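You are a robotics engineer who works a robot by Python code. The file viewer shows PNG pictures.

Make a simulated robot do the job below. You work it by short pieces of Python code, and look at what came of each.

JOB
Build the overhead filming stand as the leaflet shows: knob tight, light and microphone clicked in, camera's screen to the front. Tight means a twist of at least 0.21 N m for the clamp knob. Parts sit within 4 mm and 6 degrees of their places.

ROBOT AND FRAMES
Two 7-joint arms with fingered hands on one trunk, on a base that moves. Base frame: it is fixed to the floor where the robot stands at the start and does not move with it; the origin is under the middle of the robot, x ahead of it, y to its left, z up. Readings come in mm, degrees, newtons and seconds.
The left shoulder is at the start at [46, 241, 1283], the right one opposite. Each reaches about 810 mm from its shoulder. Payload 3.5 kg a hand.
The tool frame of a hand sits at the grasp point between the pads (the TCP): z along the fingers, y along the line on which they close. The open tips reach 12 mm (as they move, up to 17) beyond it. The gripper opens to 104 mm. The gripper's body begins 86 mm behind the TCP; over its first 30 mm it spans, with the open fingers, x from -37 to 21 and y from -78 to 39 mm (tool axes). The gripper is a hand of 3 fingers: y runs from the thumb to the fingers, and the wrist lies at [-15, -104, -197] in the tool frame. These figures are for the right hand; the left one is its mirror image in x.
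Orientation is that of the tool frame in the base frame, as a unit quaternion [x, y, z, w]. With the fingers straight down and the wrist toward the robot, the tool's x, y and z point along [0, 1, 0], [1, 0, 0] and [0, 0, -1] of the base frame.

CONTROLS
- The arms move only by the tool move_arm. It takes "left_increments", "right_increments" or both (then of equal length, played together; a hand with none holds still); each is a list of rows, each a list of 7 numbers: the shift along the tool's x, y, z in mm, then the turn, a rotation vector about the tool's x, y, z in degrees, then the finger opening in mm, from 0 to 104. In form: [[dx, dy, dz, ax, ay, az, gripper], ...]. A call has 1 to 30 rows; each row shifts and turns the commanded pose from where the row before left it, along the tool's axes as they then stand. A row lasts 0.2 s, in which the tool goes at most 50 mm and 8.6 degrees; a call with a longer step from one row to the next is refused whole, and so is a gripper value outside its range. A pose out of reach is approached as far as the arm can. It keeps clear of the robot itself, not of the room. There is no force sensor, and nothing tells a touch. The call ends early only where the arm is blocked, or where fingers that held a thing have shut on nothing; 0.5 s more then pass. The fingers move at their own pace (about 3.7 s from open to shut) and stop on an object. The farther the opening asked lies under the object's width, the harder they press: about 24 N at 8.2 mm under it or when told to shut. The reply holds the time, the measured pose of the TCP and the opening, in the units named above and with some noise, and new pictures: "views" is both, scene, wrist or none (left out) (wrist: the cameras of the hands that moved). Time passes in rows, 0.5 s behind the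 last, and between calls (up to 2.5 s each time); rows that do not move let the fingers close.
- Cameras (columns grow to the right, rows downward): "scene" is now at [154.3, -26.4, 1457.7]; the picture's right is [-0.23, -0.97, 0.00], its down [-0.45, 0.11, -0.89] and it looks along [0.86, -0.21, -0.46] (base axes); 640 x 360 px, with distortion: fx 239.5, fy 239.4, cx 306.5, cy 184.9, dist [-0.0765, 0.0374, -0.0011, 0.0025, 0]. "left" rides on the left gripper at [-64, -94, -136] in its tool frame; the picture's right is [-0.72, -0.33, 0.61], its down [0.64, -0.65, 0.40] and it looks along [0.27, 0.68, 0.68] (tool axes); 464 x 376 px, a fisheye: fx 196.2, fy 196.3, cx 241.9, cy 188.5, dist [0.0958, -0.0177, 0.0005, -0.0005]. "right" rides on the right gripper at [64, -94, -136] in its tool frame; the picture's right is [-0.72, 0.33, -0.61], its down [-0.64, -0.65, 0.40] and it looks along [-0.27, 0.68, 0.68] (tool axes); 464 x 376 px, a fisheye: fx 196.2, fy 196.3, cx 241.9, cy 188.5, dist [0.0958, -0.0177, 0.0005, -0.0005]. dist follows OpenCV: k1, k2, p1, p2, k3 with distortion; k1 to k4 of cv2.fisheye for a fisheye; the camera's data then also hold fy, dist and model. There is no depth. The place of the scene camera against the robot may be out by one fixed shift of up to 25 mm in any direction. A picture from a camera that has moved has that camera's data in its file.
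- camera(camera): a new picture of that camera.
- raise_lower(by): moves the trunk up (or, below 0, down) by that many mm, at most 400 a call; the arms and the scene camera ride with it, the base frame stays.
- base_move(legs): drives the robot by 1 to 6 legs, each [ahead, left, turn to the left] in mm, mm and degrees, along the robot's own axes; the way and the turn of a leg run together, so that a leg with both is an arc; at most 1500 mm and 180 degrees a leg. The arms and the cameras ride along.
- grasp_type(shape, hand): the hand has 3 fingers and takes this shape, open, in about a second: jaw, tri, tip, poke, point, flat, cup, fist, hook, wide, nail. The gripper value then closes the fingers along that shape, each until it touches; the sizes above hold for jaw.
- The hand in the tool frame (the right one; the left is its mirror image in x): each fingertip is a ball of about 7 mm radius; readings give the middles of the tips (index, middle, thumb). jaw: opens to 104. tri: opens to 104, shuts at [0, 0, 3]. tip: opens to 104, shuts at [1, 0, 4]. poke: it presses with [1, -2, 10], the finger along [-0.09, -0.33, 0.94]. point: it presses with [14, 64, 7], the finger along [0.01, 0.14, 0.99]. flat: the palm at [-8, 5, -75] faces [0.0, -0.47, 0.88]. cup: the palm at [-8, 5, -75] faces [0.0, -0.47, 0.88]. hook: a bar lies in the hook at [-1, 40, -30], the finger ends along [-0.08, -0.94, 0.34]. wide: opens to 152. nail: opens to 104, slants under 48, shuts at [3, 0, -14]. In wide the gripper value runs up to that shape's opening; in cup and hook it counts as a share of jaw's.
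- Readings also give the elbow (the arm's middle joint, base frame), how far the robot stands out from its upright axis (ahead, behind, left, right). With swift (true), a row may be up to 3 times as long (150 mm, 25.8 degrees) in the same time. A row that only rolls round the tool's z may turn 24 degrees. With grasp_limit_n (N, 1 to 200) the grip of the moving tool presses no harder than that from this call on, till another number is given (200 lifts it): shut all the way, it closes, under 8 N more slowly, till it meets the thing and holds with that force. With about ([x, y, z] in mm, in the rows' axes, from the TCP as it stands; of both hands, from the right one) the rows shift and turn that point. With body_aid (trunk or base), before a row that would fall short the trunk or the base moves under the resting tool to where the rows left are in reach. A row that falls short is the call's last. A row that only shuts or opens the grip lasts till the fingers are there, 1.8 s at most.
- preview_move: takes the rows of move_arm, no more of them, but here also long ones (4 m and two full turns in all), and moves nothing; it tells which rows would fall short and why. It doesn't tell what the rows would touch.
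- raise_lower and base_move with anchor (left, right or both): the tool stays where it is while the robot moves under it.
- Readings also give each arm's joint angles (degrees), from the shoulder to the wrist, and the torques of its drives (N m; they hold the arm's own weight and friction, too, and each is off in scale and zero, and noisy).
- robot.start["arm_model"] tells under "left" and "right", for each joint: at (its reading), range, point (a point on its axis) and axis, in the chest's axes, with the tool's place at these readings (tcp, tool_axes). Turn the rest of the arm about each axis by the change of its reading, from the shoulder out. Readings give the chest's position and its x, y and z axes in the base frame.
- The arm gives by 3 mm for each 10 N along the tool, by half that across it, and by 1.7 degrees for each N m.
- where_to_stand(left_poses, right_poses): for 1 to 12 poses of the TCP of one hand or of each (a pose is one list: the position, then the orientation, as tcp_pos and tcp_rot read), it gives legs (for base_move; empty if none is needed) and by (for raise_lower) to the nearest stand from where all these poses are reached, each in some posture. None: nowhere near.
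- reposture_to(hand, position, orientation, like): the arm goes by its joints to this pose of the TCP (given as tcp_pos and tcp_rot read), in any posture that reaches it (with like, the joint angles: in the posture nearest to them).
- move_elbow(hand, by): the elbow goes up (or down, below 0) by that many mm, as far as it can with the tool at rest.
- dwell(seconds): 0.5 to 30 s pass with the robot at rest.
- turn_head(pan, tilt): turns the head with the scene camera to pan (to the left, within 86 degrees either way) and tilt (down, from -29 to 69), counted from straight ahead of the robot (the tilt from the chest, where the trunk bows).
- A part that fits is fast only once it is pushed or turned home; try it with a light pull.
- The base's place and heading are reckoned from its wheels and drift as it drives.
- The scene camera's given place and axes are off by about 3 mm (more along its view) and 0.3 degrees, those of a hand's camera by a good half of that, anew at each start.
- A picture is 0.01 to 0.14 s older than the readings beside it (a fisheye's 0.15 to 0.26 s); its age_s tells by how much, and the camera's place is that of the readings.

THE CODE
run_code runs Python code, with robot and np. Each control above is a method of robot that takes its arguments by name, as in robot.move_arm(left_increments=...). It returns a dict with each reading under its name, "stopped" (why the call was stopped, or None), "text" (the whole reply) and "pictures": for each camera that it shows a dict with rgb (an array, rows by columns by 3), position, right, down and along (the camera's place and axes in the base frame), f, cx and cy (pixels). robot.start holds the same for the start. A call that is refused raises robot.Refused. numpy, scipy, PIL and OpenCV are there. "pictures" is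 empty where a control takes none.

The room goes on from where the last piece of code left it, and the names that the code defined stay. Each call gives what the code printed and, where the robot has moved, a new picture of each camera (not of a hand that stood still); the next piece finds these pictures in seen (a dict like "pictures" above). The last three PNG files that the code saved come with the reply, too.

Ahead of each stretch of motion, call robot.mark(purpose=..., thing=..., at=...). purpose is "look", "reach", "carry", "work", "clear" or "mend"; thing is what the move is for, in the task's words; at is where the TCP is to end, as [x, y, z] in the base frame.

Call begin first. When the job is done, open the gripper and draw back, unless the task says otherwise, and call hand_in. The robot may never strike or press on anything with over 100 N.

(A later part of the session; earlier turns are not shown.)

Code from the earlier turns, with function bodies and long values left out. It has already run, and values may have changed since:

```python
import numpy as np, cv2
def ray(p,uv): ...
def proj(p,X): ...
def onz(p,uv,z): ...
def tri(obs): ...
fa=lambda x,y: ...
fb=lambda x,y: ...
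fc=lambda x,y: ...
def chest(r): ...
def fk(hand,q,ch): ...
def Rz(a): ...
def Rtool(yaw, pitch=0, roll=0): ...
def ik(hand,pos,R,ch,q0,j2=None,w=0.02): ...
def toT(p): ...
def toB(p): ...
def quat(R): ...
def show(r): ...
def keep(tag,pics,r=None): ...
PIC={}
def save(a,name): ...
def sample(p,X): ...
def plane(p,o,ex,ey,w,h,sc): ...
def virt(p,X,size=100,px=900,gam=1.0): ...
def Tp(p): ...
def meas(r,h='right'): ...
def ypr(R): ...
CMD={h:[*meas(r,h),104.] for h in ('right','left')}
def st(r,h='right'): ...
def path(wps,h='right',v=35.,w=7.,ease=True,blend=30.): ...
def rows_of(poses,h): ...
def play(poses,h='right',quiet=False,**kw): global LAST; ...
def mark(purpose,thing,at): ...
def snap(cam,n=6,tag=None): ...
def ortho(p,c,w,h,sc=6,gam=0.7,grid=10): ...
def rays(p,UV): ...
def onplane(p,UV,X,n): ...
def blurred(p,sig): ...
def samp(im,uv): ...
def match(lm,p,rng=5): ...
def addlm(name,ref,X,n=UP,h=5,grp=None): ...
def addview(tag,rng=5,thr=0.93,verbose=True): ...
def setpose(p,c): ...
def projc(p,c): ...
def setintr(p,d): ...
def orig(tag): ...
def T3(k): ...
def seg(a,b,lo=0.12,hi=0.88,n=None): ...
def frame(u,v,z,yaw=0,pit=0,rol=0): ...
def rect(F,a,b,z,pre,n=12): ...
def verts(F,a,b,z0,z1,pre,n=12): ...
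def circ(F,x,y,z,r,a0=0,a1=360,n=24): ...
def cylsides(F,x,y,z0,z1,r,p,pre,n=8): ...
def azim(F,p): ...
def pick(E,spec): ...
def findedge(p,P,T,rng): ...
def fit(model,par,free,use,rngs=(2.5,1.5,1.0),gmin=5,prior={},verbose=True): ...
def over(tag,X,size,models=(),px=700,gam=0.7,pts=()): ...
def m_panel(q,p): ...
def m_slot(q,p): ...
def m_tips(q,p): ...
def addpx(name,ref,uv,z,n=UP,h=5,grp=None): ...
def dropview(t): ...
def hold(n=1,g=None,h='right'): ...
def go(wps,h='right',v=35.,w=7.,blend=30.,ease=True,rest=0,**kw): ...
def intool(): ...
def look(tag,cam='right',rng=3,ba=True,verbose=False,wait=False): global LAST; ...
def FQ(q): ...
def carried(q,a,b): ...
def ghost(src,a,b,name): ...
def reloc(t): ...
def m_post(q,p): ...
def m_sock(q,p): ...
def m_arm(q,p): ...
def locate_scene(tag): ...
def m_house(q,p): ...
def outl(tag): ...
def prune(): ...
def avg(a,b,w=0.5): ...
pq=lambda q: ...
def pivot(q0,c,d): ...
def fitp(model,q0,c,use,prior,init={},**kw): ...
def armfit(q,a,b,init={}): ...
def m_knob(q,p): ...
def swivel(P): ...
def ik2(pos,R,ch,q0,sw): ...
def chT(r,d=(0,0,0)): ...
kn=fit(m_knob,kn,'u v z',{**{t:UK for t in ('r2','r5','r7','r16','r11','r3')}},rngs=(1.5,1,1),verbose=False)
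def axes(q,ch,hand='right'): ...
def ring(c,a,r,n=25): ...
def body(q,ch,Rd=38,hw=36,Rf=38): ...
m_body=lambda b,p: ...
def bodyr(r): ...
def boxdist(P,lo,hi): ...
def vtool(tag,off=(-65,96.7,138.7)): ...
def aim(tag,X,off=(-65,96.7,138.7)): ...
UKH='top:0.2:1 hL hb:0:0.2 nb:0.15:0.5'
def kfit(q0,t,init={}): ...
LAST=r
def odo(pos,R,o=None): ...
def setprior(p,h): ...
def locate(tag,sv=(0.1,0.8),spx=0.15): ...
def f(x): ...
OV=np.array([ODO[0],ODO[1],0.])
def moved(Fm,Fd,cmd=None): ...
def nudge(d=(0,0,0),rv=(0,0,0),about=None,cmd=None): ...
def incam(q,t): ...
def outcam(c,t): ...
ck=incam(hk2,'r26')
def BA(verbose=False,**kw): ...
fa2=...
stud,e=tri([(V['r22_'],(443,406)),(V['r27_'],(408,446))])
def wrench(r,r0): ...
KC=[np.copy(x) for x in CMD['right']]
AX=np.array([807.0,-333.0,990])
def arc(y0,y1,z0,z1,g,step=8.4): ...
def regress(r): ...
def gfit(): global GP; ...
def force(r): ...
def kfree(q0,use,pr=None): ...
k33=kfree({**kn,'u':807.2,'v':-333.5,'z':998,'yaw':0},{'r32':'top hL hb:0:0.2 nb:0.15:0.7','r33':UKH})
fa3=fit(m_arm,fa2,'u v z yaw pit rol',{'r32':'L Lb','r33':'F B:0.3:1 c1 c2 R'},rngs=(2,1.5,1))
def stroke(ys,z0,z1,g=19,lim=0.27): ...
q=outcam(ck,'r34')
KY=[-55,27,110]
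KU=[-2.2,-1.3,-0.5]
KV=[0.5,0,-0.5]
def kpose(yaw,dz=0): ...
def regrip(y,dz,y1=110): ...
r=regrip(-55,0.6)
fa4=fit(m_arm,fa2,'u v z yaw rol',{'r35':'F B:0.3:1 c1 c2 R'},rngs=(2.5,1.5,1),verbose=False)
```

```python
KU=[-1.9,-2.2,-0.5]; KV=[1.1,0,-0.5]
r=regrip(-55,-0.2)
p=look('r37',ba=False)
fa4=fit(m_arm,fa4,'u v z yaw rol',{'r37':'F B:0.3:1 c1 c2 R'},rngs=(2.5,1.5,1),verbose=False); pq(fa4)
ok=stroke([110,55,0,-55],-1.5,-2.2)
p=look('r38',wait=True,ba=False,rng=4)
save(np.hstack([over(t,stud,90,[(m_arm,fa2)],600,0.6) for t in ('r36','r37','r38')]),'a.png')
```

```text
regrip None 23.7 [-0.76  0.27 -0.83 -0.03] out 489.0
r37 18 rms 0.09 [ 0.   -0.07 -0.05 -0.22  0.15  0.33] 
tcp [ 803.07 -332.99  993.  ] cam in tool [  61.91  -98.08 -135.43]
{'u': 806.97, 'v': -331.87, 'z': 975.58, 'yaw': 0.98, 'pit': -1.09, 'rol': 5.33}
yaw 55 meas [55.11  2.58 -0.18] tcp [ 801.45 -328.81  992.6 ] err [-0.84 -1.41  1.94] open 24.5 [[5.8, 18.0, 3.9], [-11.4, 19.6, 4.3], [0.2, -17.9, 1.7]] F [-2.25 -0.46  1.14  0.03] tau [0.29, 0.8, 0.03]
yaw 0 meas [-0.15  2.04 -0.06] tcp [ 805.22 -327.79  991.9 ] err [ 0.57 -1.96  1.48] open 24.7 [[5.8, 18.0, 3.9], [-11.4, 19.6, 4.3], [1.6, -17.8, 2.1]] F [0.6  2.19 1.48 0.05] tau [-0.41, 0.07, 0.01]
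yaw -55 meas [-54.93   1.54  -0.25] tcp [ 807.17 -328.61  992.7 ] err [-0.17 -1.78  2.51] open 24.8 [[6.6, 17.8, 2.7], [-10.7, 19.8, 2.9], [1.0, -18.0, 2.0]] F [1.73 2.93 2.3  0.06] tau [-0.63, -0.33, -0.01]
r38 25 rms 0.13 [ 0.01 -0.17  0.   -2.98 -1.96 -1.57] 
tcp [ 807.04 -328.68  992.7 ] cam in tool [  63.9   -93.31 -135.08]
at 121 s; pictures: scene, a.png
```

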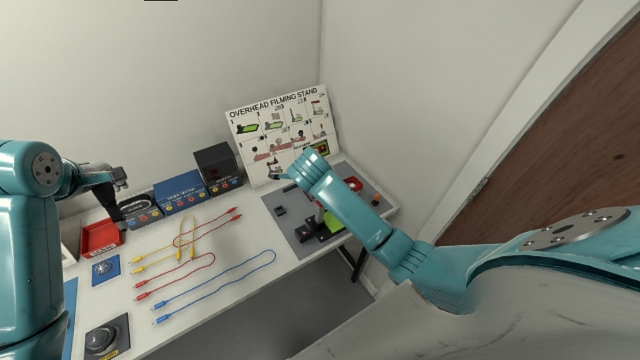

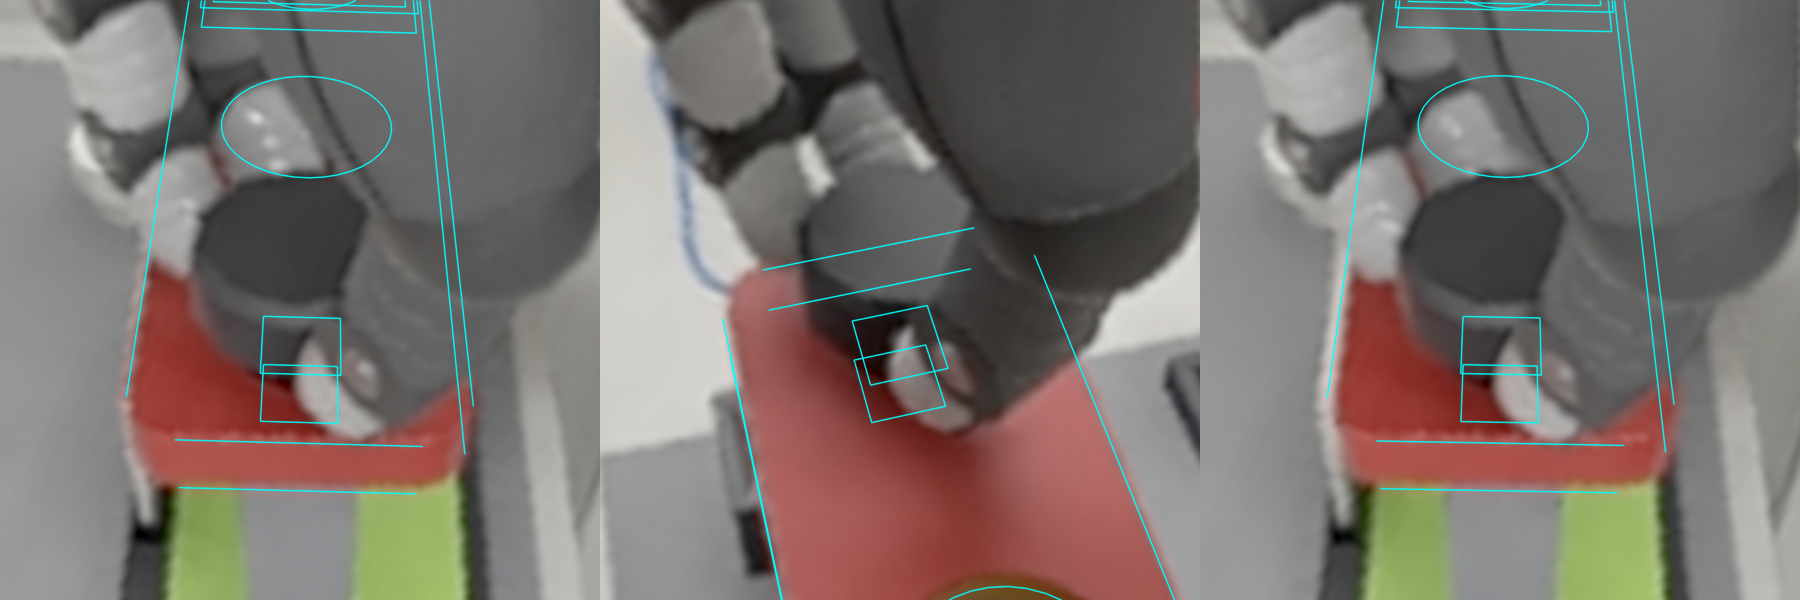

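```python
def m_knob2(q,p):
    F=FQ(q); az=azim(F,p); return {**m_knob(q,p),'tf':circ(F,0,0,0,q['R']-1.3,az-70,az+10,14)}
def gap(t):
    a=fit(m_arm,{**fa4,'v':-332.3},'v',{t:'L:0:0.5 Lb'},rngs=(2,1.5,1),verbose=False)
    k=fit(m_knob2,{**kn,'u':807.3,'v':a['v'],'z':998,'yaw':0},'u z',{t:'top:0.4:1 hL hb:0:0.2 nb:0.15:0.45 tf'},rngs=(2,1.5,1),verbose=False)
    print(t,'arm v %.2f knob u %.2f z %.2f'%(a['v'],k['u'],k['z']))
for t in ('r32','r34','r36','r38'): gap(t)
for t in ('r29','r33','r35','r37'):
    a=fit(m_arm,fa4,'u v z yaw rol',{t:'F B:0.3:1 c1 c2 R'},rngs=(2.5,1.5,1),verbose=False)
    k=fit(m_knob2,{**kn,'u':807.3,'v':a['v'],'z':998,'yaw':0},'u z',{t:'top:0.4:1 hL hb:0:0.2 nb:0.15:0.45 tf'},rngs=(2,1.5,1),verbose=False); pq(a); pq(k)
```

```text
r32 arm v -332.12 knob u 807.54 z 999.27
r34 arm v -332.37 knob u 807.51 z 998.97
r36 arm v -332.16 knob u 807.56 z 998.00
r38 arm v -332.25 knob u 806.72 z 997.30
{'u': 806.93, 'v': -332.61, 'z': 975.44, 'yaw': 0.86, 'pit': -1.09, 'rol': 5.65}
{'u': 807.06, 'v': -332.61, 'z': 999.36, 'yaw': 0.0, 'pit': 0.0, 'rol': 0.0}
{'u': 806.1, 'v': -331.44, 'z': 975.66, 'yaw': 1.55, 'pit': -1.09, 'rol': 5.06}
{'u': 806.52, 'v': -331.44, 'z': 999.12, 'yaw': 0.0, 'pit': 0.0, 'rol': 0.0}
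{'u': 806.94, 'v': -331.0, 'z': 975.49, 'yaw': 0.81, 'pit': -1.09, 'rol': 5.02}
{'u': 807.15, 'v': -331.0, 'z': 999.04, 'yaw': 0.0, 'pit': 0.0, 'rol': 0.0}
{'u': 806.96, 'v': -331.86, 'z': 975.58, 'yaw': 0.98, 'pit': -1.09, 'rol': 5.33}
{'u': 807.92, 'v': -331.86, 'z': 998.07, 'yaw': 0.0, 'pit': 0.0, 'rol': 0.0}
at 121 s; pictures: none, as the robot has not moved
```

```python
def cycle(n,dz,ys):
    r=regrip(-55,dz); t='r%d'%n
    p=look(t,ba=False); a=fit(m_arm,fa4,'u v z yaw rol',{t:'F B:0.3:1 c1 c2 R'},rngs=(4,2.5,1.5,1),verbose=False); pq(a)
    ok=stroke(ys,dz-1.3,dz-2.0); t='r%d'%(n+1)
    p=look(t,wait=True,ba=False,rng=4)
    if ok: gap(t)
    return ok,a
ok,fa5=cycle(39,-0.8,[110,55,0,-55])
save(np.hstack([over(t,stud+[0,-40,-10],160,[(m_arm,fa5)],700,0.6) for t in ('r39','r40')]),'a.png')
```

```text
regrip None 25.2 [ 0.09  0.27 -1.11  0.03] out 490.0
r39 18 rms 0.11 [ 0.03 -0.1   0.03 -0.33 -0.83  0.72] 
tcp [ 803.66 -334.12  992.9 ] cam in tool [  62.47  -96.48 -135.02]
{'u': 806.09, 'v': -332.09, 'z': 975.65, 'yaw': 0.66, 'pit': -1.09, 'rol': 5.29}
yaw 55 meas [55.11  2.24 -0.24] tcp [ 800.32 -329.4   992.1 ] err [-1.97 -1.99  2.04] open 24.8 [[6.4, 18.3, 2.2], [-11.3, 21.5, 4.3], [0.4, -17.8, 1.5]] F [-0.18  0.14  1.45  0.08] tau [0.25, 0.36, 0.1]
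yaw 0 meas [-0.15  2.11 -0.16] tcp [ 804.84 -327.36  992.  ] err [ 0.18 -1.52  2.18] open 24.7 [[5.9, 19.1, 3.2], [-12.7, 20.7, 3.0], [1.2, -17.5, 2.3]] F [0.08 1.47 1.48 0.  ] tau [-0.29, 0.23, 0.0]
yaw -55 meas [-54.94   1.79   0.01] tcp [ 806.38 -328.79  992.4 ] err [-0.96 -1.95  2.81] open 24.7 [[5.8, 17.8, 2.8], [-12.7, 20.7, 3.0], [1.2, -17.5, 2.3]] F [0.77 2.12 2.83 0.06] tau [-0.45, -0.14, 0.03]
r40 25 rms 0.12 [ 0.01 -0.07 -0.07 -3.03 -1.53 -1.32] 
tcp [ 806.35 -328.88  992.4 ] cam in tool [  63.55  -93.69 -134.47]
r40 arm v -332.31 knob u 807.13 z 996.99
at 133 s; pictures: scene, a.png
```

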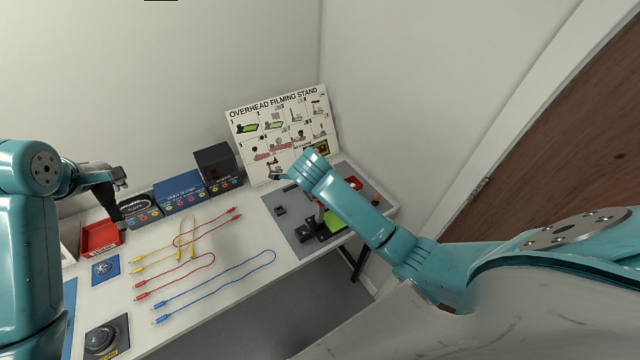

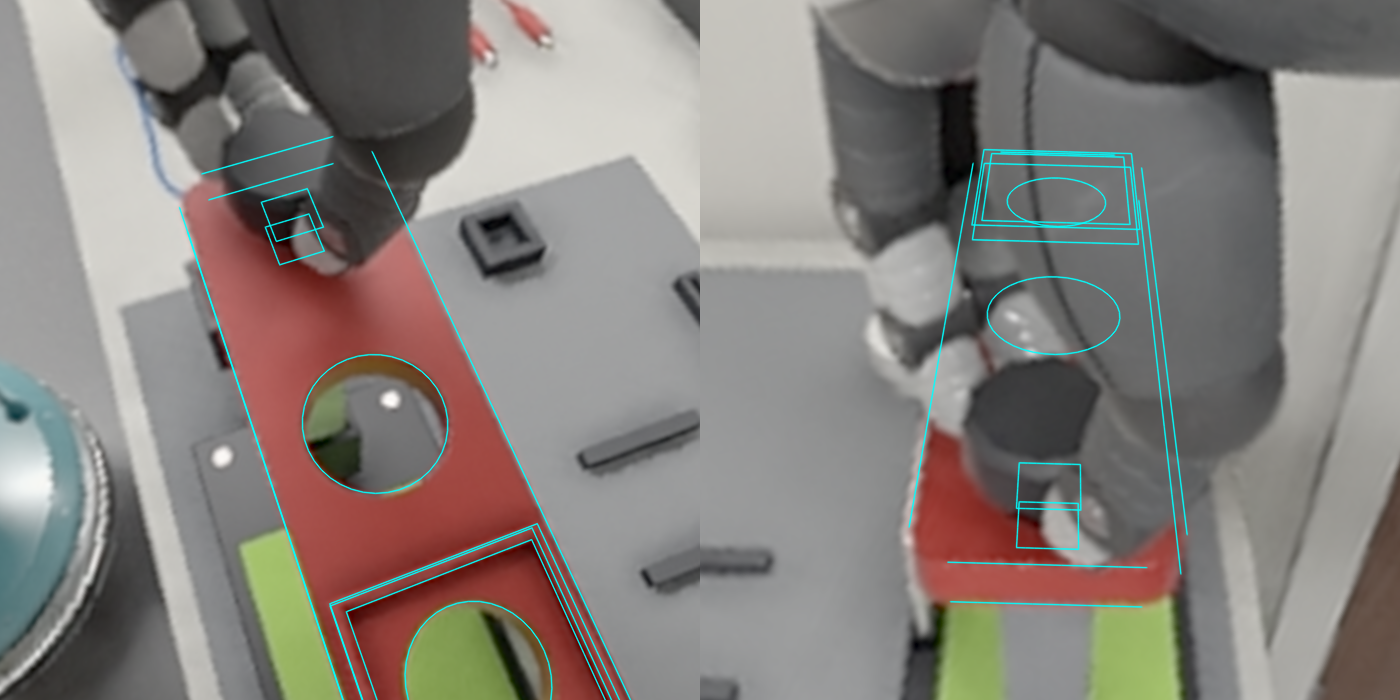

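```python
YEND=-55
def cycle(n,dz,ys):
    global YEND
    r=regrip(YEND,dz,ys[0]); t='r%d'%n
    if r['stopped']: return False,None
    p=look(t,ba=False); a=fit(m_arm,fa5,'u v z yaw rol',{t:'F B:0.3:1 c1 c2 R'},rngs=(4,2.5,1.5,1),verbose=False); pq(a); print(r['right_joint angles'])
    ok=stroke(ys,dz-1.0,dz-1.5); t='r%d'%(n+1); YEND=round(ypr(CMD['right'][1])[0])
    p=look(t,wait=True,ba=False,rng=4); print(LAST['right_joint angles'])
    if ok: gap(t)
    return ok,a
ok,fa5=cycle(41,-1.0,[122,61,0,-62])
save(np.hstack([over(t,stud+[0,-40,-10],160,[(m_arm,fa5)],700,0.6) for t in ('r41','r42')]),'a.png')
```

```text
regrip None 24.0 [-0.03 -0.1  -1.21  0.02] out 475.0
r41 10 rms 0.15 [ 0.01 -0.08  0.   -0.43 -0.39  0.36] ['matBL', 'matFL', 'jk0', 'jk1', 'jk2', 'pl1', 'pl2', 'vt0', 'vt1', 'vt3']
tcp [ 802.16 -333.23  992.8 ] cam in tool [  62.27  -97.38 -134.68]
{'u': 806.17, 'v': -331.89, 'z': 976.29, 'yaw': 0.41, 'pit': -1.09, 'rol': 5.59}
[51.7, 35.6, -40.9, 54.0, 87.6, -104.6, -113.6]
yaw 61 meas [61.24  2.3  -0.  ] tcp [ 800.19 -329.47  991.4 ] err [-2.   -1.76  1.18] open 23.7 [[6.1, 18.0, 4.7], [-12.3, 19.9, 3.5], [-0.1, -18.5, 1.6]] F [ 0.78  1.91  0.37 -0.02] tau [0.15, 0.09, -0.01]
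yaw 0 meas [0.01 2.13 0.  ] tcp [ 803.86 -329.15  991.5 ] err [-0.8  -3.31  1.44] open 23.9 [[7.0, 16.8, 3.9], [-11.1, 18.9, 4.0], [1.0, -18.9, 3.5]] F [ 1.19  3.25 -0.39  0.02] tau [-0.62, 0.02, -0.04]
yaw -62 meas [-62.22   1.55  -0.15] tcp [ 806.89 -330.52  991.6 ] err [-0.61 -3.32  1.71] open 22.5 [[6.3, 16.7, 4.3], [-11.1, 18.9, 4.0], [-1.0, -20.3, 2.8]] F [1.56 1.7  0.23 0.08] tau [-0.65, -0.21, 0.05]
r42 25 rms 0.13 [-0.02 -0.02  0.   -2.49 -1.29 -2.51] 
tcp [ 806.94 -330.33  991.5 ] cam in tool [  63.83  -94.15 -135.76]
[19.8, 18.0, -20.8, 105.2, -16.0, -107.7, 72.8]
r42 arm v -332.29 knob u 805.49 z 996.84
at 148 s; pictures: scene, right, a.png
```

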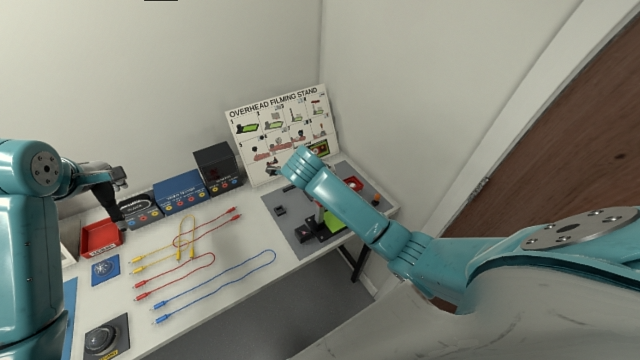

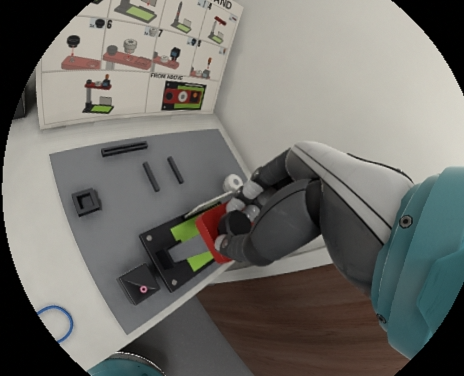

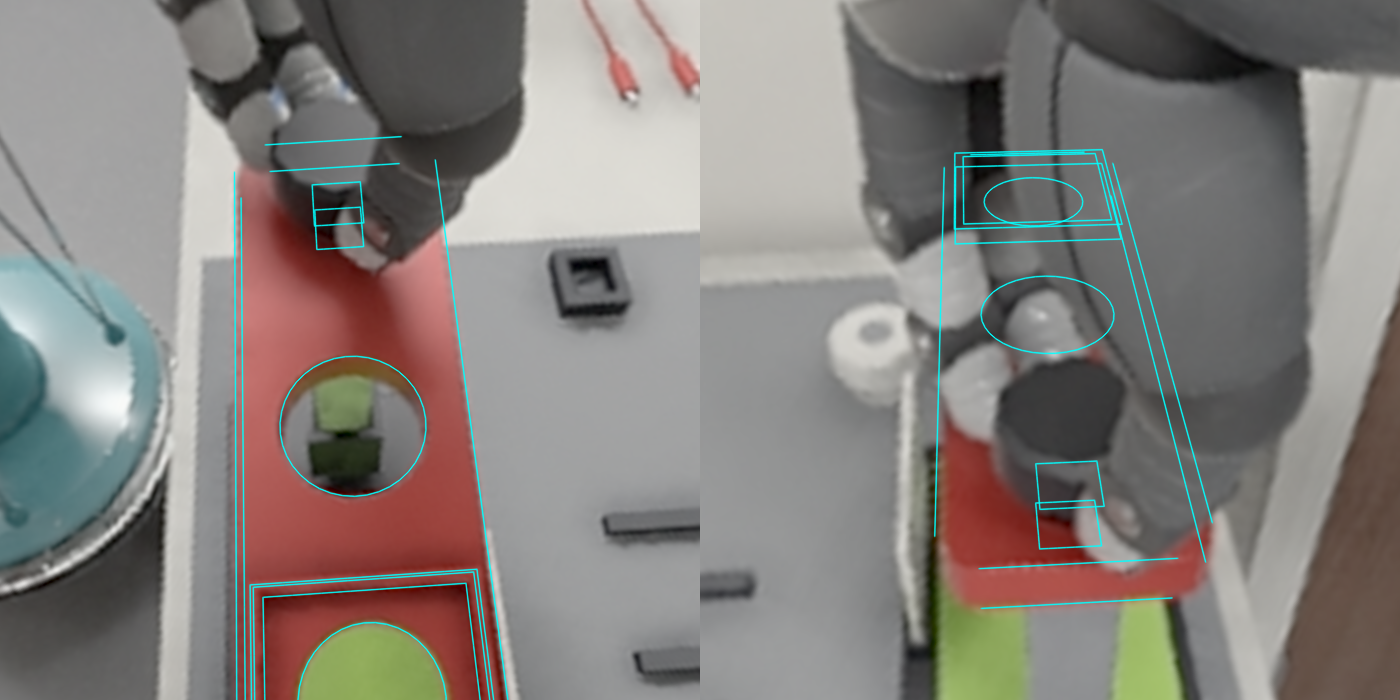

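```python
KU=[-1.6,-1.6,-0.3]; KV=[1.8,1.2,-0.3]
ok,fa5=cycle(43,-2.0,[118,60,0,-62])
save(np.hstack([over(t,stud+[0,-40,-10],160,[(m_arm,fa5)],700,0.6) for t in ('r43','r44')]),'a.png')
```

```text
regrip None 26.4 [-0.04  0.36 -1.3   0.02] out 482.0
r43 12 rms 0.22 [-0.02 -0.    0.    0.37  0.38  0.54] ['scr1', 'matBL', 'matFL', 'lf13', 'jk0', 'jk1', 'jk2', 'pl1', 'pl2', 'vt1', 'vt2', 'vt3']
tcp [ 801.   -333.91  989.9 ] cam in tool [  61.33  -98.52 -135.61]
{'u': 807.23, 'v': -331.9, 'z': 975.55, 'yaw': 0.15, 'pit': -1.09, 'rol': 5.41}
[50.7, 37.2, -41.1, 55.7, 89.7, -101.9, -110.2]
yaw 60 meas [60.09  2.33 -0.21] tcp [ 800.17 -330.19  990.8 ] err [-2.47 -3.34  1.58] open 25.9 [[6.3, 17.6, 3.1], [-10.9, 20.8, 4.4], [0.0, -17.6, 1.9]] F [-0.05  0.86 -0.41  0.02] tau [0.31, 0.36, 0.05]
yaw 0 meas [0.1  2.16 0.16] tcp [ 803.16 -327.36  991.  ] err [-2.   -2.56  1.94] open 26.0 [[6.3, 17.6, 3.1], [-10.9, 20.8, 4.4], [1.3, -18.6, 1.4]] F [ 1.44  3.38 -0.61 -0.01] tau [-0.59, -0.02, -0.07]
yaw -62 meas [-62.11   1.74  -0.6 ] tcp [ 806.03 -328.89  990.6 ] err [-1.77 -2.39  1.71] open 24.0 [[6.2, 16.5, 3.4], [-10.7, 20.2, 3.1], [0.0, -19.7, 3.2]] F [2.49 2.9  0.41 0.06] tau [-0.79, -0.5, -0.01]
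r44 25 rms 0.15 [ 0.02 -0.06 -0.11 -3.31 -2.28 -2.59] 
tcp [ 806.03 -328.89  990.6 ] cam in tool [  64.55  -93.07 -135.96]
[20.6, 19.2, -22.5, 104.8, -14.8, -108.4, 74.3]
r44 arm v -332.01 knob u 805.46 z 996.76
at 162 s; pictures: scene, a.png
```

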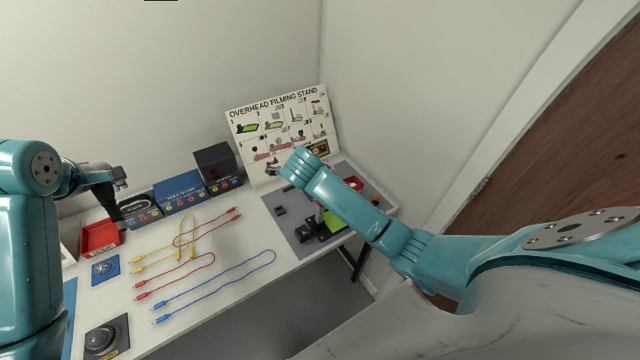

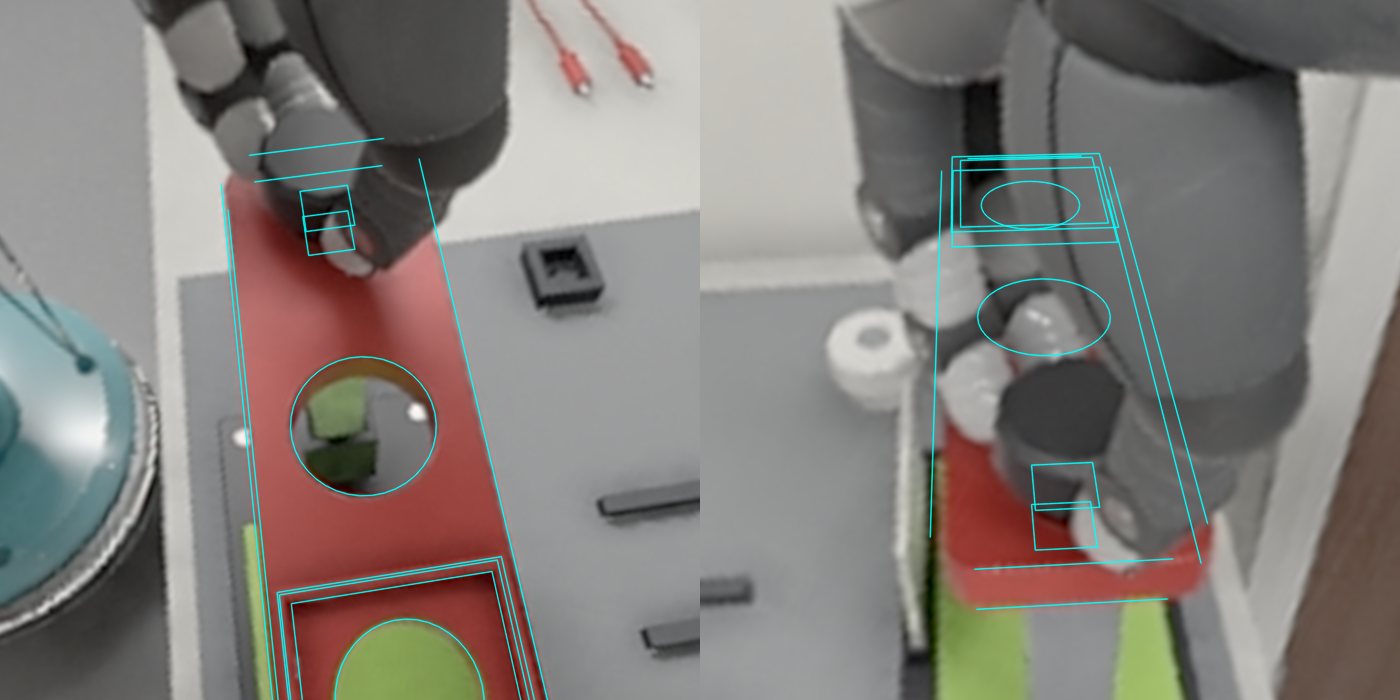

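```python
KU=[-1.2,-1.0,0]; KV=[1.8,1.2,0.3]
r=play([(*kpose(-62,-2.5),44)]+arc(-62,110,0,1.3,44)+[(*kpose(110,1.3),19)]*2); print(force(r))
def armlook(t,q0):
    p=look(t,ba=False); a=fit(m_arm,q0,'u v z yaw rol',{t:'F B:0.3:1 c1 c2 R'},rngs=(5,4,2.5,1.5,1),verbose=True)
    k=fit(m_knob2,{**kn,'u':807.3,'v':a['v'],'z':p['tcp'][2]+3.5,'yaw':0},'u z',{t:'top:0.4:1 hL hb:0:0.2 nb:0.15:0.45 tf'},rngs=(3,2,1.5,1),verbose=False); pq(k); return a,k
a1,k1=armlook('r45',fa5)
r=play([(*kpose(110,z),19) for z in (-1,-3,-5,-6.5)]); print(force(r)); LAST=robot.dwell(seconds=0.5)
a2,k2=armlook('r46',a1)
save(np.hstack([over(t,stud+[0,-55,-10],180,[(m_arm,a),(m_knob,k)],850,0.6) for t,a,k in (('r45',a1,k1),('r46',a2,k2))]),'a.png')
```

```text
stop: None t 168.1 tcp [ 801.2 -332.6  994.6] ypr [110.1   2.4  -0.1] err [-1.9 -2.7  0.9] open 25.7 tips [[5.8, 18.4, 3.0], [-12.2, 19.8, 3.9], [1.1, -18.3, 2.3]]
   q [48.2, 39.8, -39.5, 60.9, 91.7, -97.9, -101.5] tau [13.19, 5.93, 3.6, 2.09, 0.58, -0.19, 0.07] elbow [ 576. -440. 1211.] out [609.0, 240.0, 303.0, 494.0] chestz 1364.1
[-0.18  0.19 -0.91  0.01]
r45 18 rms 0.09 [ 0.02  0.01 -0.03  0.18 -0.06 -0.09] 
tcp [ 801.2  -332.61  994.6 ] cam in tool [  61.42  -98.   -135.74]
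   r45 F 0.15/0.14(30) B -0.09/0.33(21) c1 -0.23/0.21(36) c2 -0.14/0.42(32) R 0.04/0.10(12)
u=806.51(0.10) v=-331.00(0.08) z=975.29(0.46) yaw=-0.02(0.06) rol=3.77(0.29)
{'u': 806.48, 'v': -331.0, 'z': 995.7, 'yaw': 0.0, 'pit': 0.0, 'rol': 0.0}
stop: None t 169.0 tcp [ 801.7 -332.3  993.3] ypr [110.1   2.6  -0.3] err [-1.4 -2.4  7.4] open 26.0 tips [[5.2, 17.6, 2.8], [-12.0, 20.2, 4.0], [0.1, -18.1, 2.3]]
   q [48.2, 39.5, -39.5, 60.2, 91.6, -97.7, -102.1] tau [7.48, 3.83, 1.46, 0.69, -0.37, 0.7, -0.27] elbow [ 576. -443. 1211.] out [608.0, 240.0, 303.0, 493.0] chestz 1365.1
[-2.45 -1.73 11.41 -0.13]
r46 18 rms 0.12 [ 0.01 -0.09 -0.01  0.44 -0.46  0.42] 
tcp [ 801.88 -332.09  993.1 ] cam in tool [  61.37  -97.58 -135.4 ]
   r46 F 0.13/0.28(30) B -0.09/0.20(21) c1 -0.20/0.29(36) c2 -0.25/0.42(29) R 0.06/0.13(12)
u=806.96(0.11) v=-330.45(0.08) z=975.03(0.42) yaw=0.63(0.07) rol=3.46(0.27)
{'u': 807.48, 'v': -330.45, 'z': 995.61, 'yaw': 0.0, 'pit': 0.0, 'rol': 0.0}
at 170 s; pictures: scene, right, a.png
```

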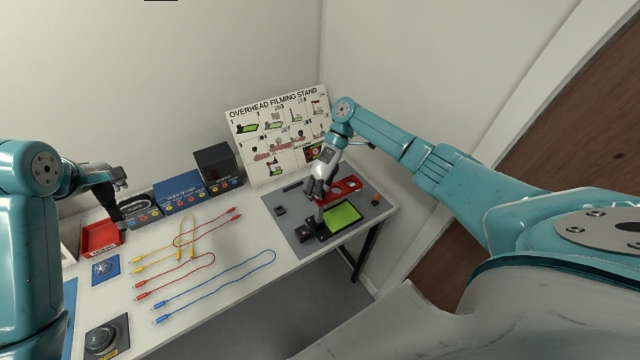

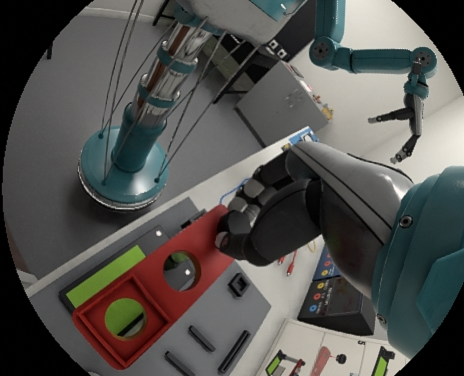

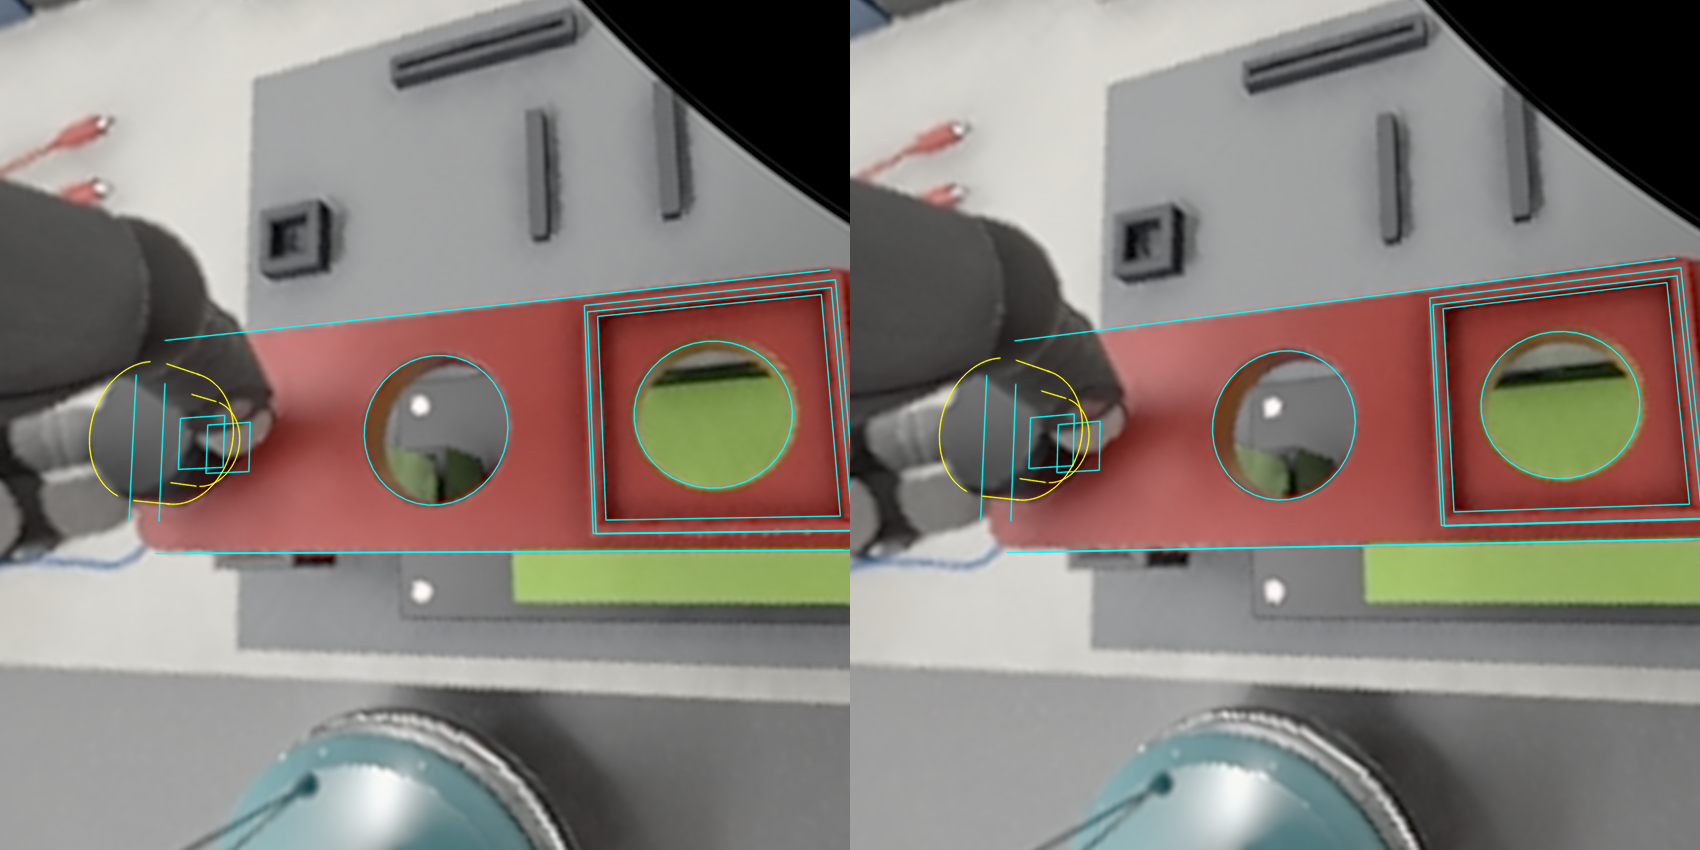

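```python
fa5=a2
r=play([(*kpose(110,-1),19)],quiet=True)
ok=stroke([110,55,0,-62],-1,-1.4); YEND=round(ypr(CMD['right'][1])[0])
if ok:
    r=regrip(YEND,0.3,115); a3,k3=armlook('r47',{**a2,'rol':2.3})
    save(over('r47',stud+[0,-55,-10],180,[(m_arm,a3),(m_knob,k3)],850,0.6),'a.png')
```

```text
yaw 55 meas [54.88  2.11 -0.14] tcp [ 800.86 -328.    995.3 ] err [-2.39 -1.66  4.04] open 24.4 [[5.7, 16.9, 2.9], [-10.4, 20.2, 3.4], [-0.5, -18.7, 1.0]] F [-1.53 -0.45  1.88  0.  ] tau [0.26, 0.62, 0.01]
yaw 0 meas [-0.15  2.04 -0.06] tcp [ 804.61 -327.08  995.3 ] err [-1.08 -2.28  4.18] open 24.4 [[5.7, 18.2, 3.2], [-10.4, 20.2, 3.4], [0.3, -19.1, 1.3]] F [1.   3.28 0.67 0.01] tau [-0.55, -0.09, -0.06]
yaw -62 meas [-61.96   1.72  -0.35] tcp [ 807.24 -327.38  994.2 ] err [-0.96 -0.88  3.21] open 24.4 [[5.7, 17.0, 3.0], [-10.4, 20.2, 3.4], [0.3, -19.1, 1.3]] F [2.28 2.07 1.88 0.05] tau [-0.43, -0.45, -0.01]
regrip None 25.8 [-0.64 -0.06 -0.54 -0.05] out 489.0
r47 16 rms 0.16 [ 0.02  0.01  0.   -0.23  0.49  0.5 ] 
tcp [ 801.9  -333.04  995.6 ] cam in tool [  61.61  -97.45 -134.73]
   r47 F 0.10/0.19(30) B -0.12/0.25(21) c1 -0.23/0.28(36) c2 -0.29/0.35(31) R 0.10/0.09(12)
u=806.62(0.09) v=-330.57(0.07) z=975.18(0.46) yaw=0.90(0.06) rol=2.42(0.28)
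{'u': 806.62, 'v': -330.57, 'z': 995.13, 'yaw': 0.0, 'pit': 0.0, 'rol': 0.0}
at 184 s; pictures: scene, right, a.png
```

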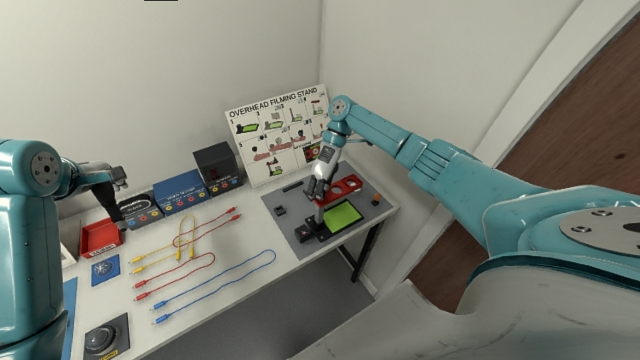

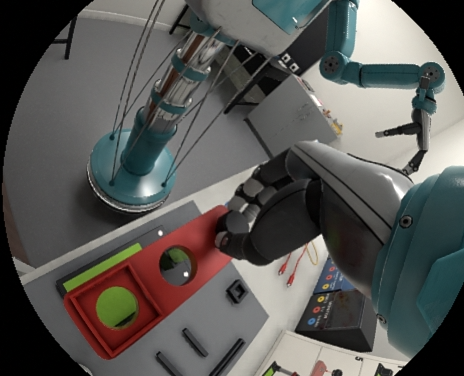

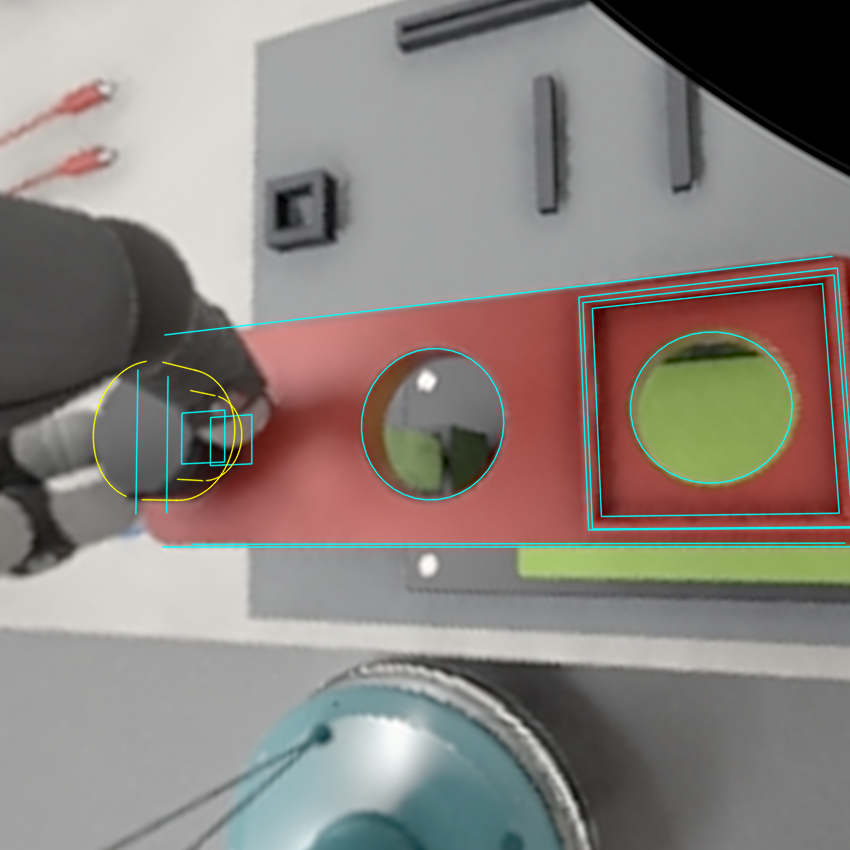

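```python
ok=stroke([115,66,17,-23,-62],-0.8,-1.3); YEND=round(ypr(CMD['right'][1])[0])
if ok:
    r=play([(*kpose(YEND,-1),44)]+arc(YEND,115,-1.5,-3.2,44)+[(*kpose(115,-3.2),19)]*2); print(force(r)); a3,k3=armlook('r48',{**a3,'rol':1.2})
    save(over('r48',stud+[0,-55,-10],180,[(m_arm,a3),(m_knob,k3)],850,0.6),'a.png')
```

```text
yaw 66 meas [66.29  2.06  0.11] tcp [ 801.   -330.24  995.2 ] err [-2.01 -3.28  3.73] open 25.2 [[6.2, 17.6, 2.9], [-10.3, 20.2, 2.9], [-0.6, -18.1, 2.2]] F [-0.97 -0.19 -0.05 -0.05] tau [0.52, 0.46, -0.03]
yaw 17 meas [17.16  1.95 -0.01] tcp [ 803.28 -327.29  996.1 ] err [-1.48 -2.35  4.76] open 25.2 [[6.2, 17.6, 2.9], [-10.9, 19.1, 3.1], [-0.4, -18.7, 2.2]] F [ 0.38  0.54  0.39 -0.05] tau [0.03, 0.44, 0.0]
yaw -23 meas [-22.67   1.7   -0.  ] tcp [ 806.74 -325.96  995.3 ] err [-0.13 -0.91  4.08] open 24.5 [[5.5, 16.8, 3.4], [-10.9, 19.1, 3.1], [-0.6, -19.3, 2.4]] F [ 1.24  2.03 -0.18  0.18] tau [-0.55, -0.09, 0.11]
yaw -62 meas [-61.09   1.36  -0.33] tcp [ 807.95 -328.12  995.2 ] err [-0.25 -1.63  4.11] open 24.5 [[6.9, 16.8, 1.8], [-10.9, 19.1, 3.1], [-3.9, -19.3, 1.9]] F [ 3.74  2.67 -0.42  0.47] tau [-0.88, -1.0, 0.28]
at 190 s; pictures: scene, right
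```

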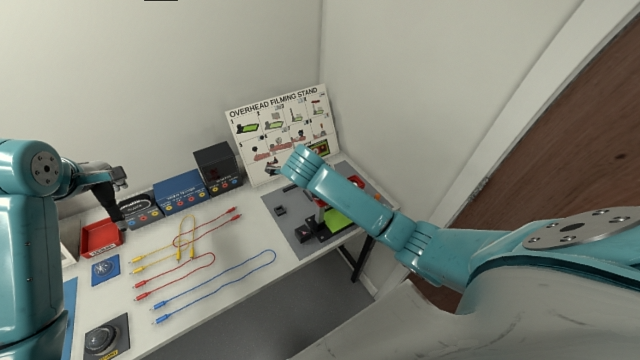

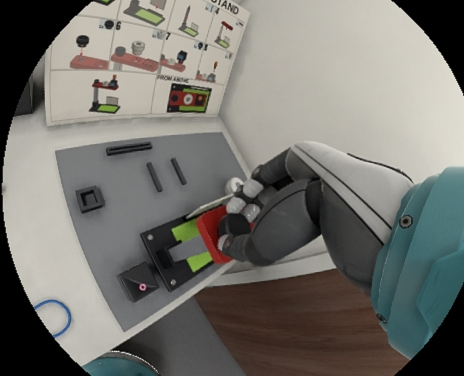

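```python
p=look('r48',wait=True,ba=False); print(force(LAST),ypr(meas(LAST)[1]))
li=dict(u=876,v=-538.5,z=833.3,yaw=0,pit=0,rol=0,R=21,e=1,h=17,H=32,r=16)
UL={t:'top hL hR hb nb' for t in ('r2','r13','r18')}; UL.update({t:'top hL hR hb' for t in ('r23','r24','r25','r26')}); UL['r8']='top hR hb:0.3:1 nb'; UL['r16']='top hL hR hb:0:0.5'
li=fit(m_knob,li,'u v z R h H r',UL,rngs=(1.5,1,1))
save(np.vstack([np.hstack([over(t,[876,-538,820],70,[(m_knob,li)],450,0.9) for t in ts]) for ts in (('r2','r8','r16'),('r18','r24','r11'))]),'b.png')
save(over('r48',stud,90,[],700,0.6),'a.png')
qn=np.array([30,30,-20,70,30,-50,10.])
for yaw in (10,15,20,25):
    for dz in (0,-60):
        ch=chT(LAST,(0,0,dz)); q,e=ik2(np.array([876,-532,828]),Rtool(yaw,2),ch,qn,42); B=body(q,ch,31,36,36); t,R,P=fk('right',q,ch); cam=t+R@[61.7,-94.8,-134.7]+OV
        print(yaw,dz,q.round(),round(e),'arm clr',min(round(boxdist(b+OV,[781,-476,958],[835,-311,978])) for b in B),'cam',cam.round(),round(boxdist(cam[None],[781,-476,958],[835,-311,978])),'vmin',min(b[:,1].min() for b in B).round(),'elbow',P[3].round())
```

```text
r48 25 rms 0.14 [-0.02 -0.09 -0.15 -2.69 -0.66 -2.41] 
tcp [ 808.07 -328.06  995.3 ] cam in tool [  63.62  -94.08 -134.89]
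[ 3.93  2.24 -0.11  0.39] [-61.24   1.61  -0.31]
   r2 top -0.01/0.15(16) hL -0.01/0.07(6) hR -0.09/0.17(6) hb -0.02/0.11(18) nb 0.03/0.12(13)
   r13 top 0.04/0.19(16) hL 0.16/0.05(6) hR -0.60/0.30(2) hb 0.14/0.15(17) nb 0.04/0.18(14)
   r18 top -0.03/0.10(16) hL 0.09/0.06(6) hR 0.25/0.05(6) hb -0.17/0.22(14) nb -0.05/0.12(16)
   r23 top 0.08/0.28(16) hL -0.10/0.10(6) hR -0.00/0.11(6) hb 0.05/0.17(17)
   r24 top 0.11/0.17(11) hL 0.03/0.41(6) hR -0.73/0.00(1) hb -0.17/0.25(17)
   r25 top 0.04/0.12(16) hL 0.15/0.23(4) hR -0.01/0.18(6) hb -0.02/0.27(16)
   r26 top 0.07/0.11(13) hL 0.18/0.18(6) hR -0.21/0.25(5) hb 0.02/0.26(18)
   r8 top -0.07/0.14(16) hR 0.17/0.14(6) hb 0.02/0.27(12) nb -0.02/0.18(12)
   r16 top -0.14/0.20(16) hL -0.20/0.09(6) hR -0.05/0.19(6) hb -0.02/0.13(9)
u=874.10(0.03) v=-538.06(0.08) z=832.96(0.13) R=20.87(0.04) h=15.68(0.15) H=30.23(0.41) r=15.94(0.24)
10 0 [ 44.  31. -11.  11.  81. -36. -75.] 12 arm clr 40 cam [ 761. -481.  962.] 21 vmin -596.0 elbow [ 580. -412. 1189.]
10 -60 [ 34.  37.  -8.  39.  67. -46. -50.] 0 arm clr 51 cam [ 768. -492.  959.] 21 vmin -614.0 elbow [ 537. -439. 1113.]
15 0 [ 44.  32. -11.  11.  82. -39. -80.] 18 arm clr 42 cam [ 754. -486.  963.] 29 vmin -599.0 elbow [ 580. -414. 1190.]
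15 -60 [ 38.  37. -10.  32.  72. -48. -61.] 0 arm clr 57 cam [ 765. -502.  959.] 30 vmin -622.0 elbow [ 551. -439. 1124.]
20 0 [ 44.  32. -10.  11.  82. -41. -85.] 23 arm clr 43 cam [ 748. -491.  965.] 36 vmin -602.0 elbow [ 580. -416. 1191.]
20 -60 [ 45.  36. -14.  20.  79. -50. -74.] 0 arm clr 63 cam [ 762. -512.  959.] 40 vmin -629.0 elbow [ 574. -435. 1143.]
25 0 [ 44.  32. -10.  11.  83. -44. -89.] 28 arm clr 45 cam [ 743. -496.  966.] 43 vmin -605.0 elbow [ 580. -417. 1193.]
25 -60 [ 50.  35. -14.  11.  81. -52. -84.] 5 arm clr 64 cam [ 757. -517.  960.] 48 vmin -631.0 elbow [ 590. -430. 1158.]
at 191 s; pictures: scene, b.png, a.png
```

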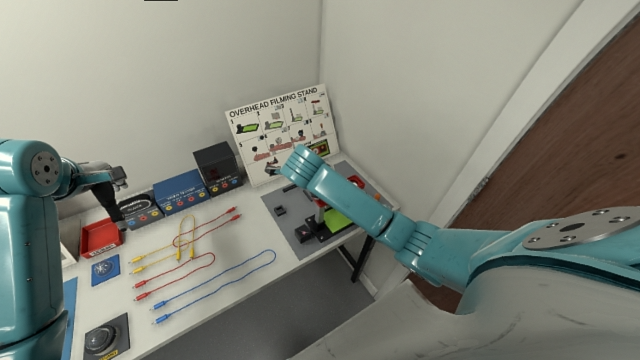

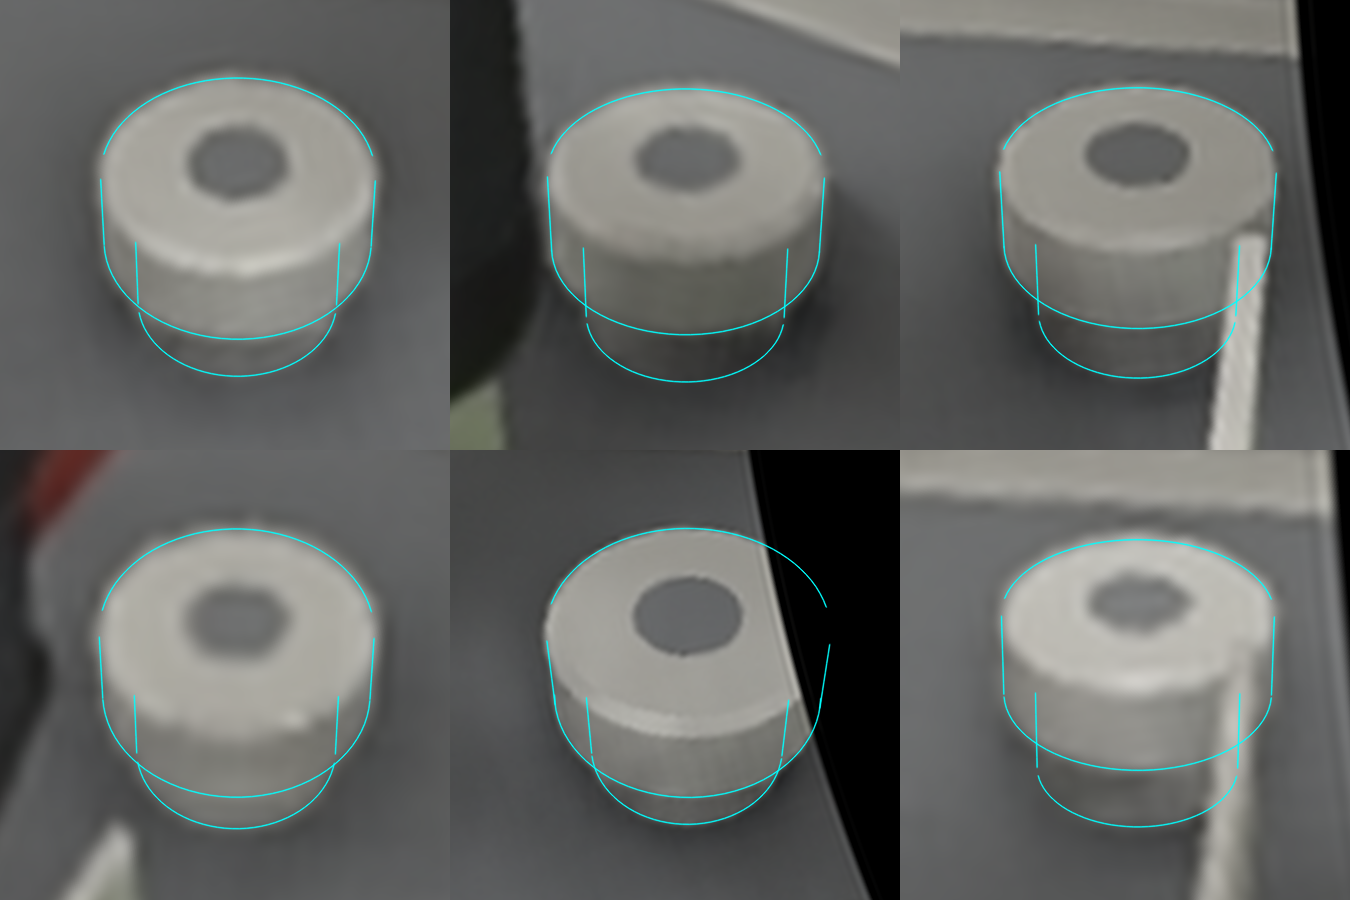

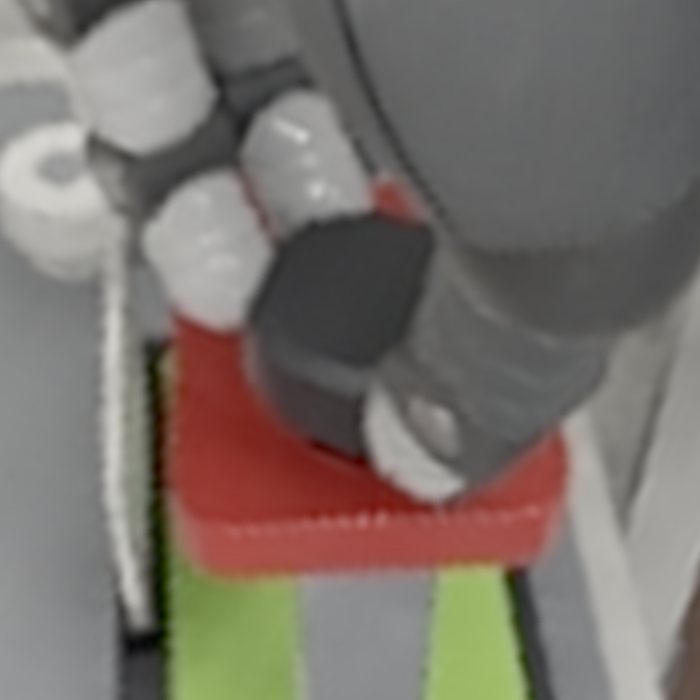

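```python
mark('clear','clamp knob',[812,-335,1025])
r=play([(*kpose(-61,-1.3),44)],quiet=True)
mark('reach','light',[874,-535,828])
r=go([(CMD['right'][0]+[0,0,28],None,50),([860,-420,1020],Rtool(-5,2),64)],v=25,w=8.4,blend=8)
p=look('r49',wait=True)
fb=fit(m_arm,{**a3,'z':973.3,'v':-332,'rol':0.7,'pit':0},'u v z yaw pit rol',{'r49':'F B:0.2:0.7 c1 c2 R:0:0.6'},rngs=(3,2,1.5,1))
save(over('r49',stud+[0,-55,-10],200,[(m_arm,fb),(m_knob,li)],1000,0.6),'a.png')
```

```text
stop: None t 193.8 tcp [ 862.5 -423.2 1021.7] ypr [-4.7  1.6  0.2] err [ 2.5 -3.2  1.7] open 61.3 tips [[6.4, 39.0, 4.1], [-10.4, 38.7, 4.4], [0.4, -39.3, 2.6]]
   q [21.1, 48.6, -15.6, 97.1, 38.3, -65.2, 22.0] tau [9.72, 10.03, 4.33, 2.43, 0.04, 0.54, 0.11] elbow [ 479. -481. 1179.] out [609.0, 240.0, 303.0, 535.0] chestz 1364.3
HE [-0.07  0.15 -0.07  1.41  3.12  1.35] [0.07 0.07 0.07 1.14 0.84 1.2 ] [-0.13 -0.05 -0.16  2.6  -0.87 -1.49] intr {'r': array([-0.22, -0.46, -0.6 , -0.  ]), 'l': array([ 0.01, -0.05, -0.02, -0.06])} cost 174.1
r49 42 rms 0.05 [ 0.08  0.03  0.   -1.17 -1.7  -1.37] 
tcp [ 862.65 -423.44 1021.8 ] cam in tool [  60.84  -95.9  -135.41]
   r49 F -0.04/0.31(30) B -0.15/0.10(15) c1 -0.09/0.30(34) c2 -0.20/0.28(36) R 0.03/0.05(8)
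u=805.92(0.12) v=-332.15(0.13) z=974.25(0.82) yaw=-0.46(0.07) pit=-0.93(0.85) rol=1.05(0.32)
at 194 s; pictures: scene, right, a.png
```

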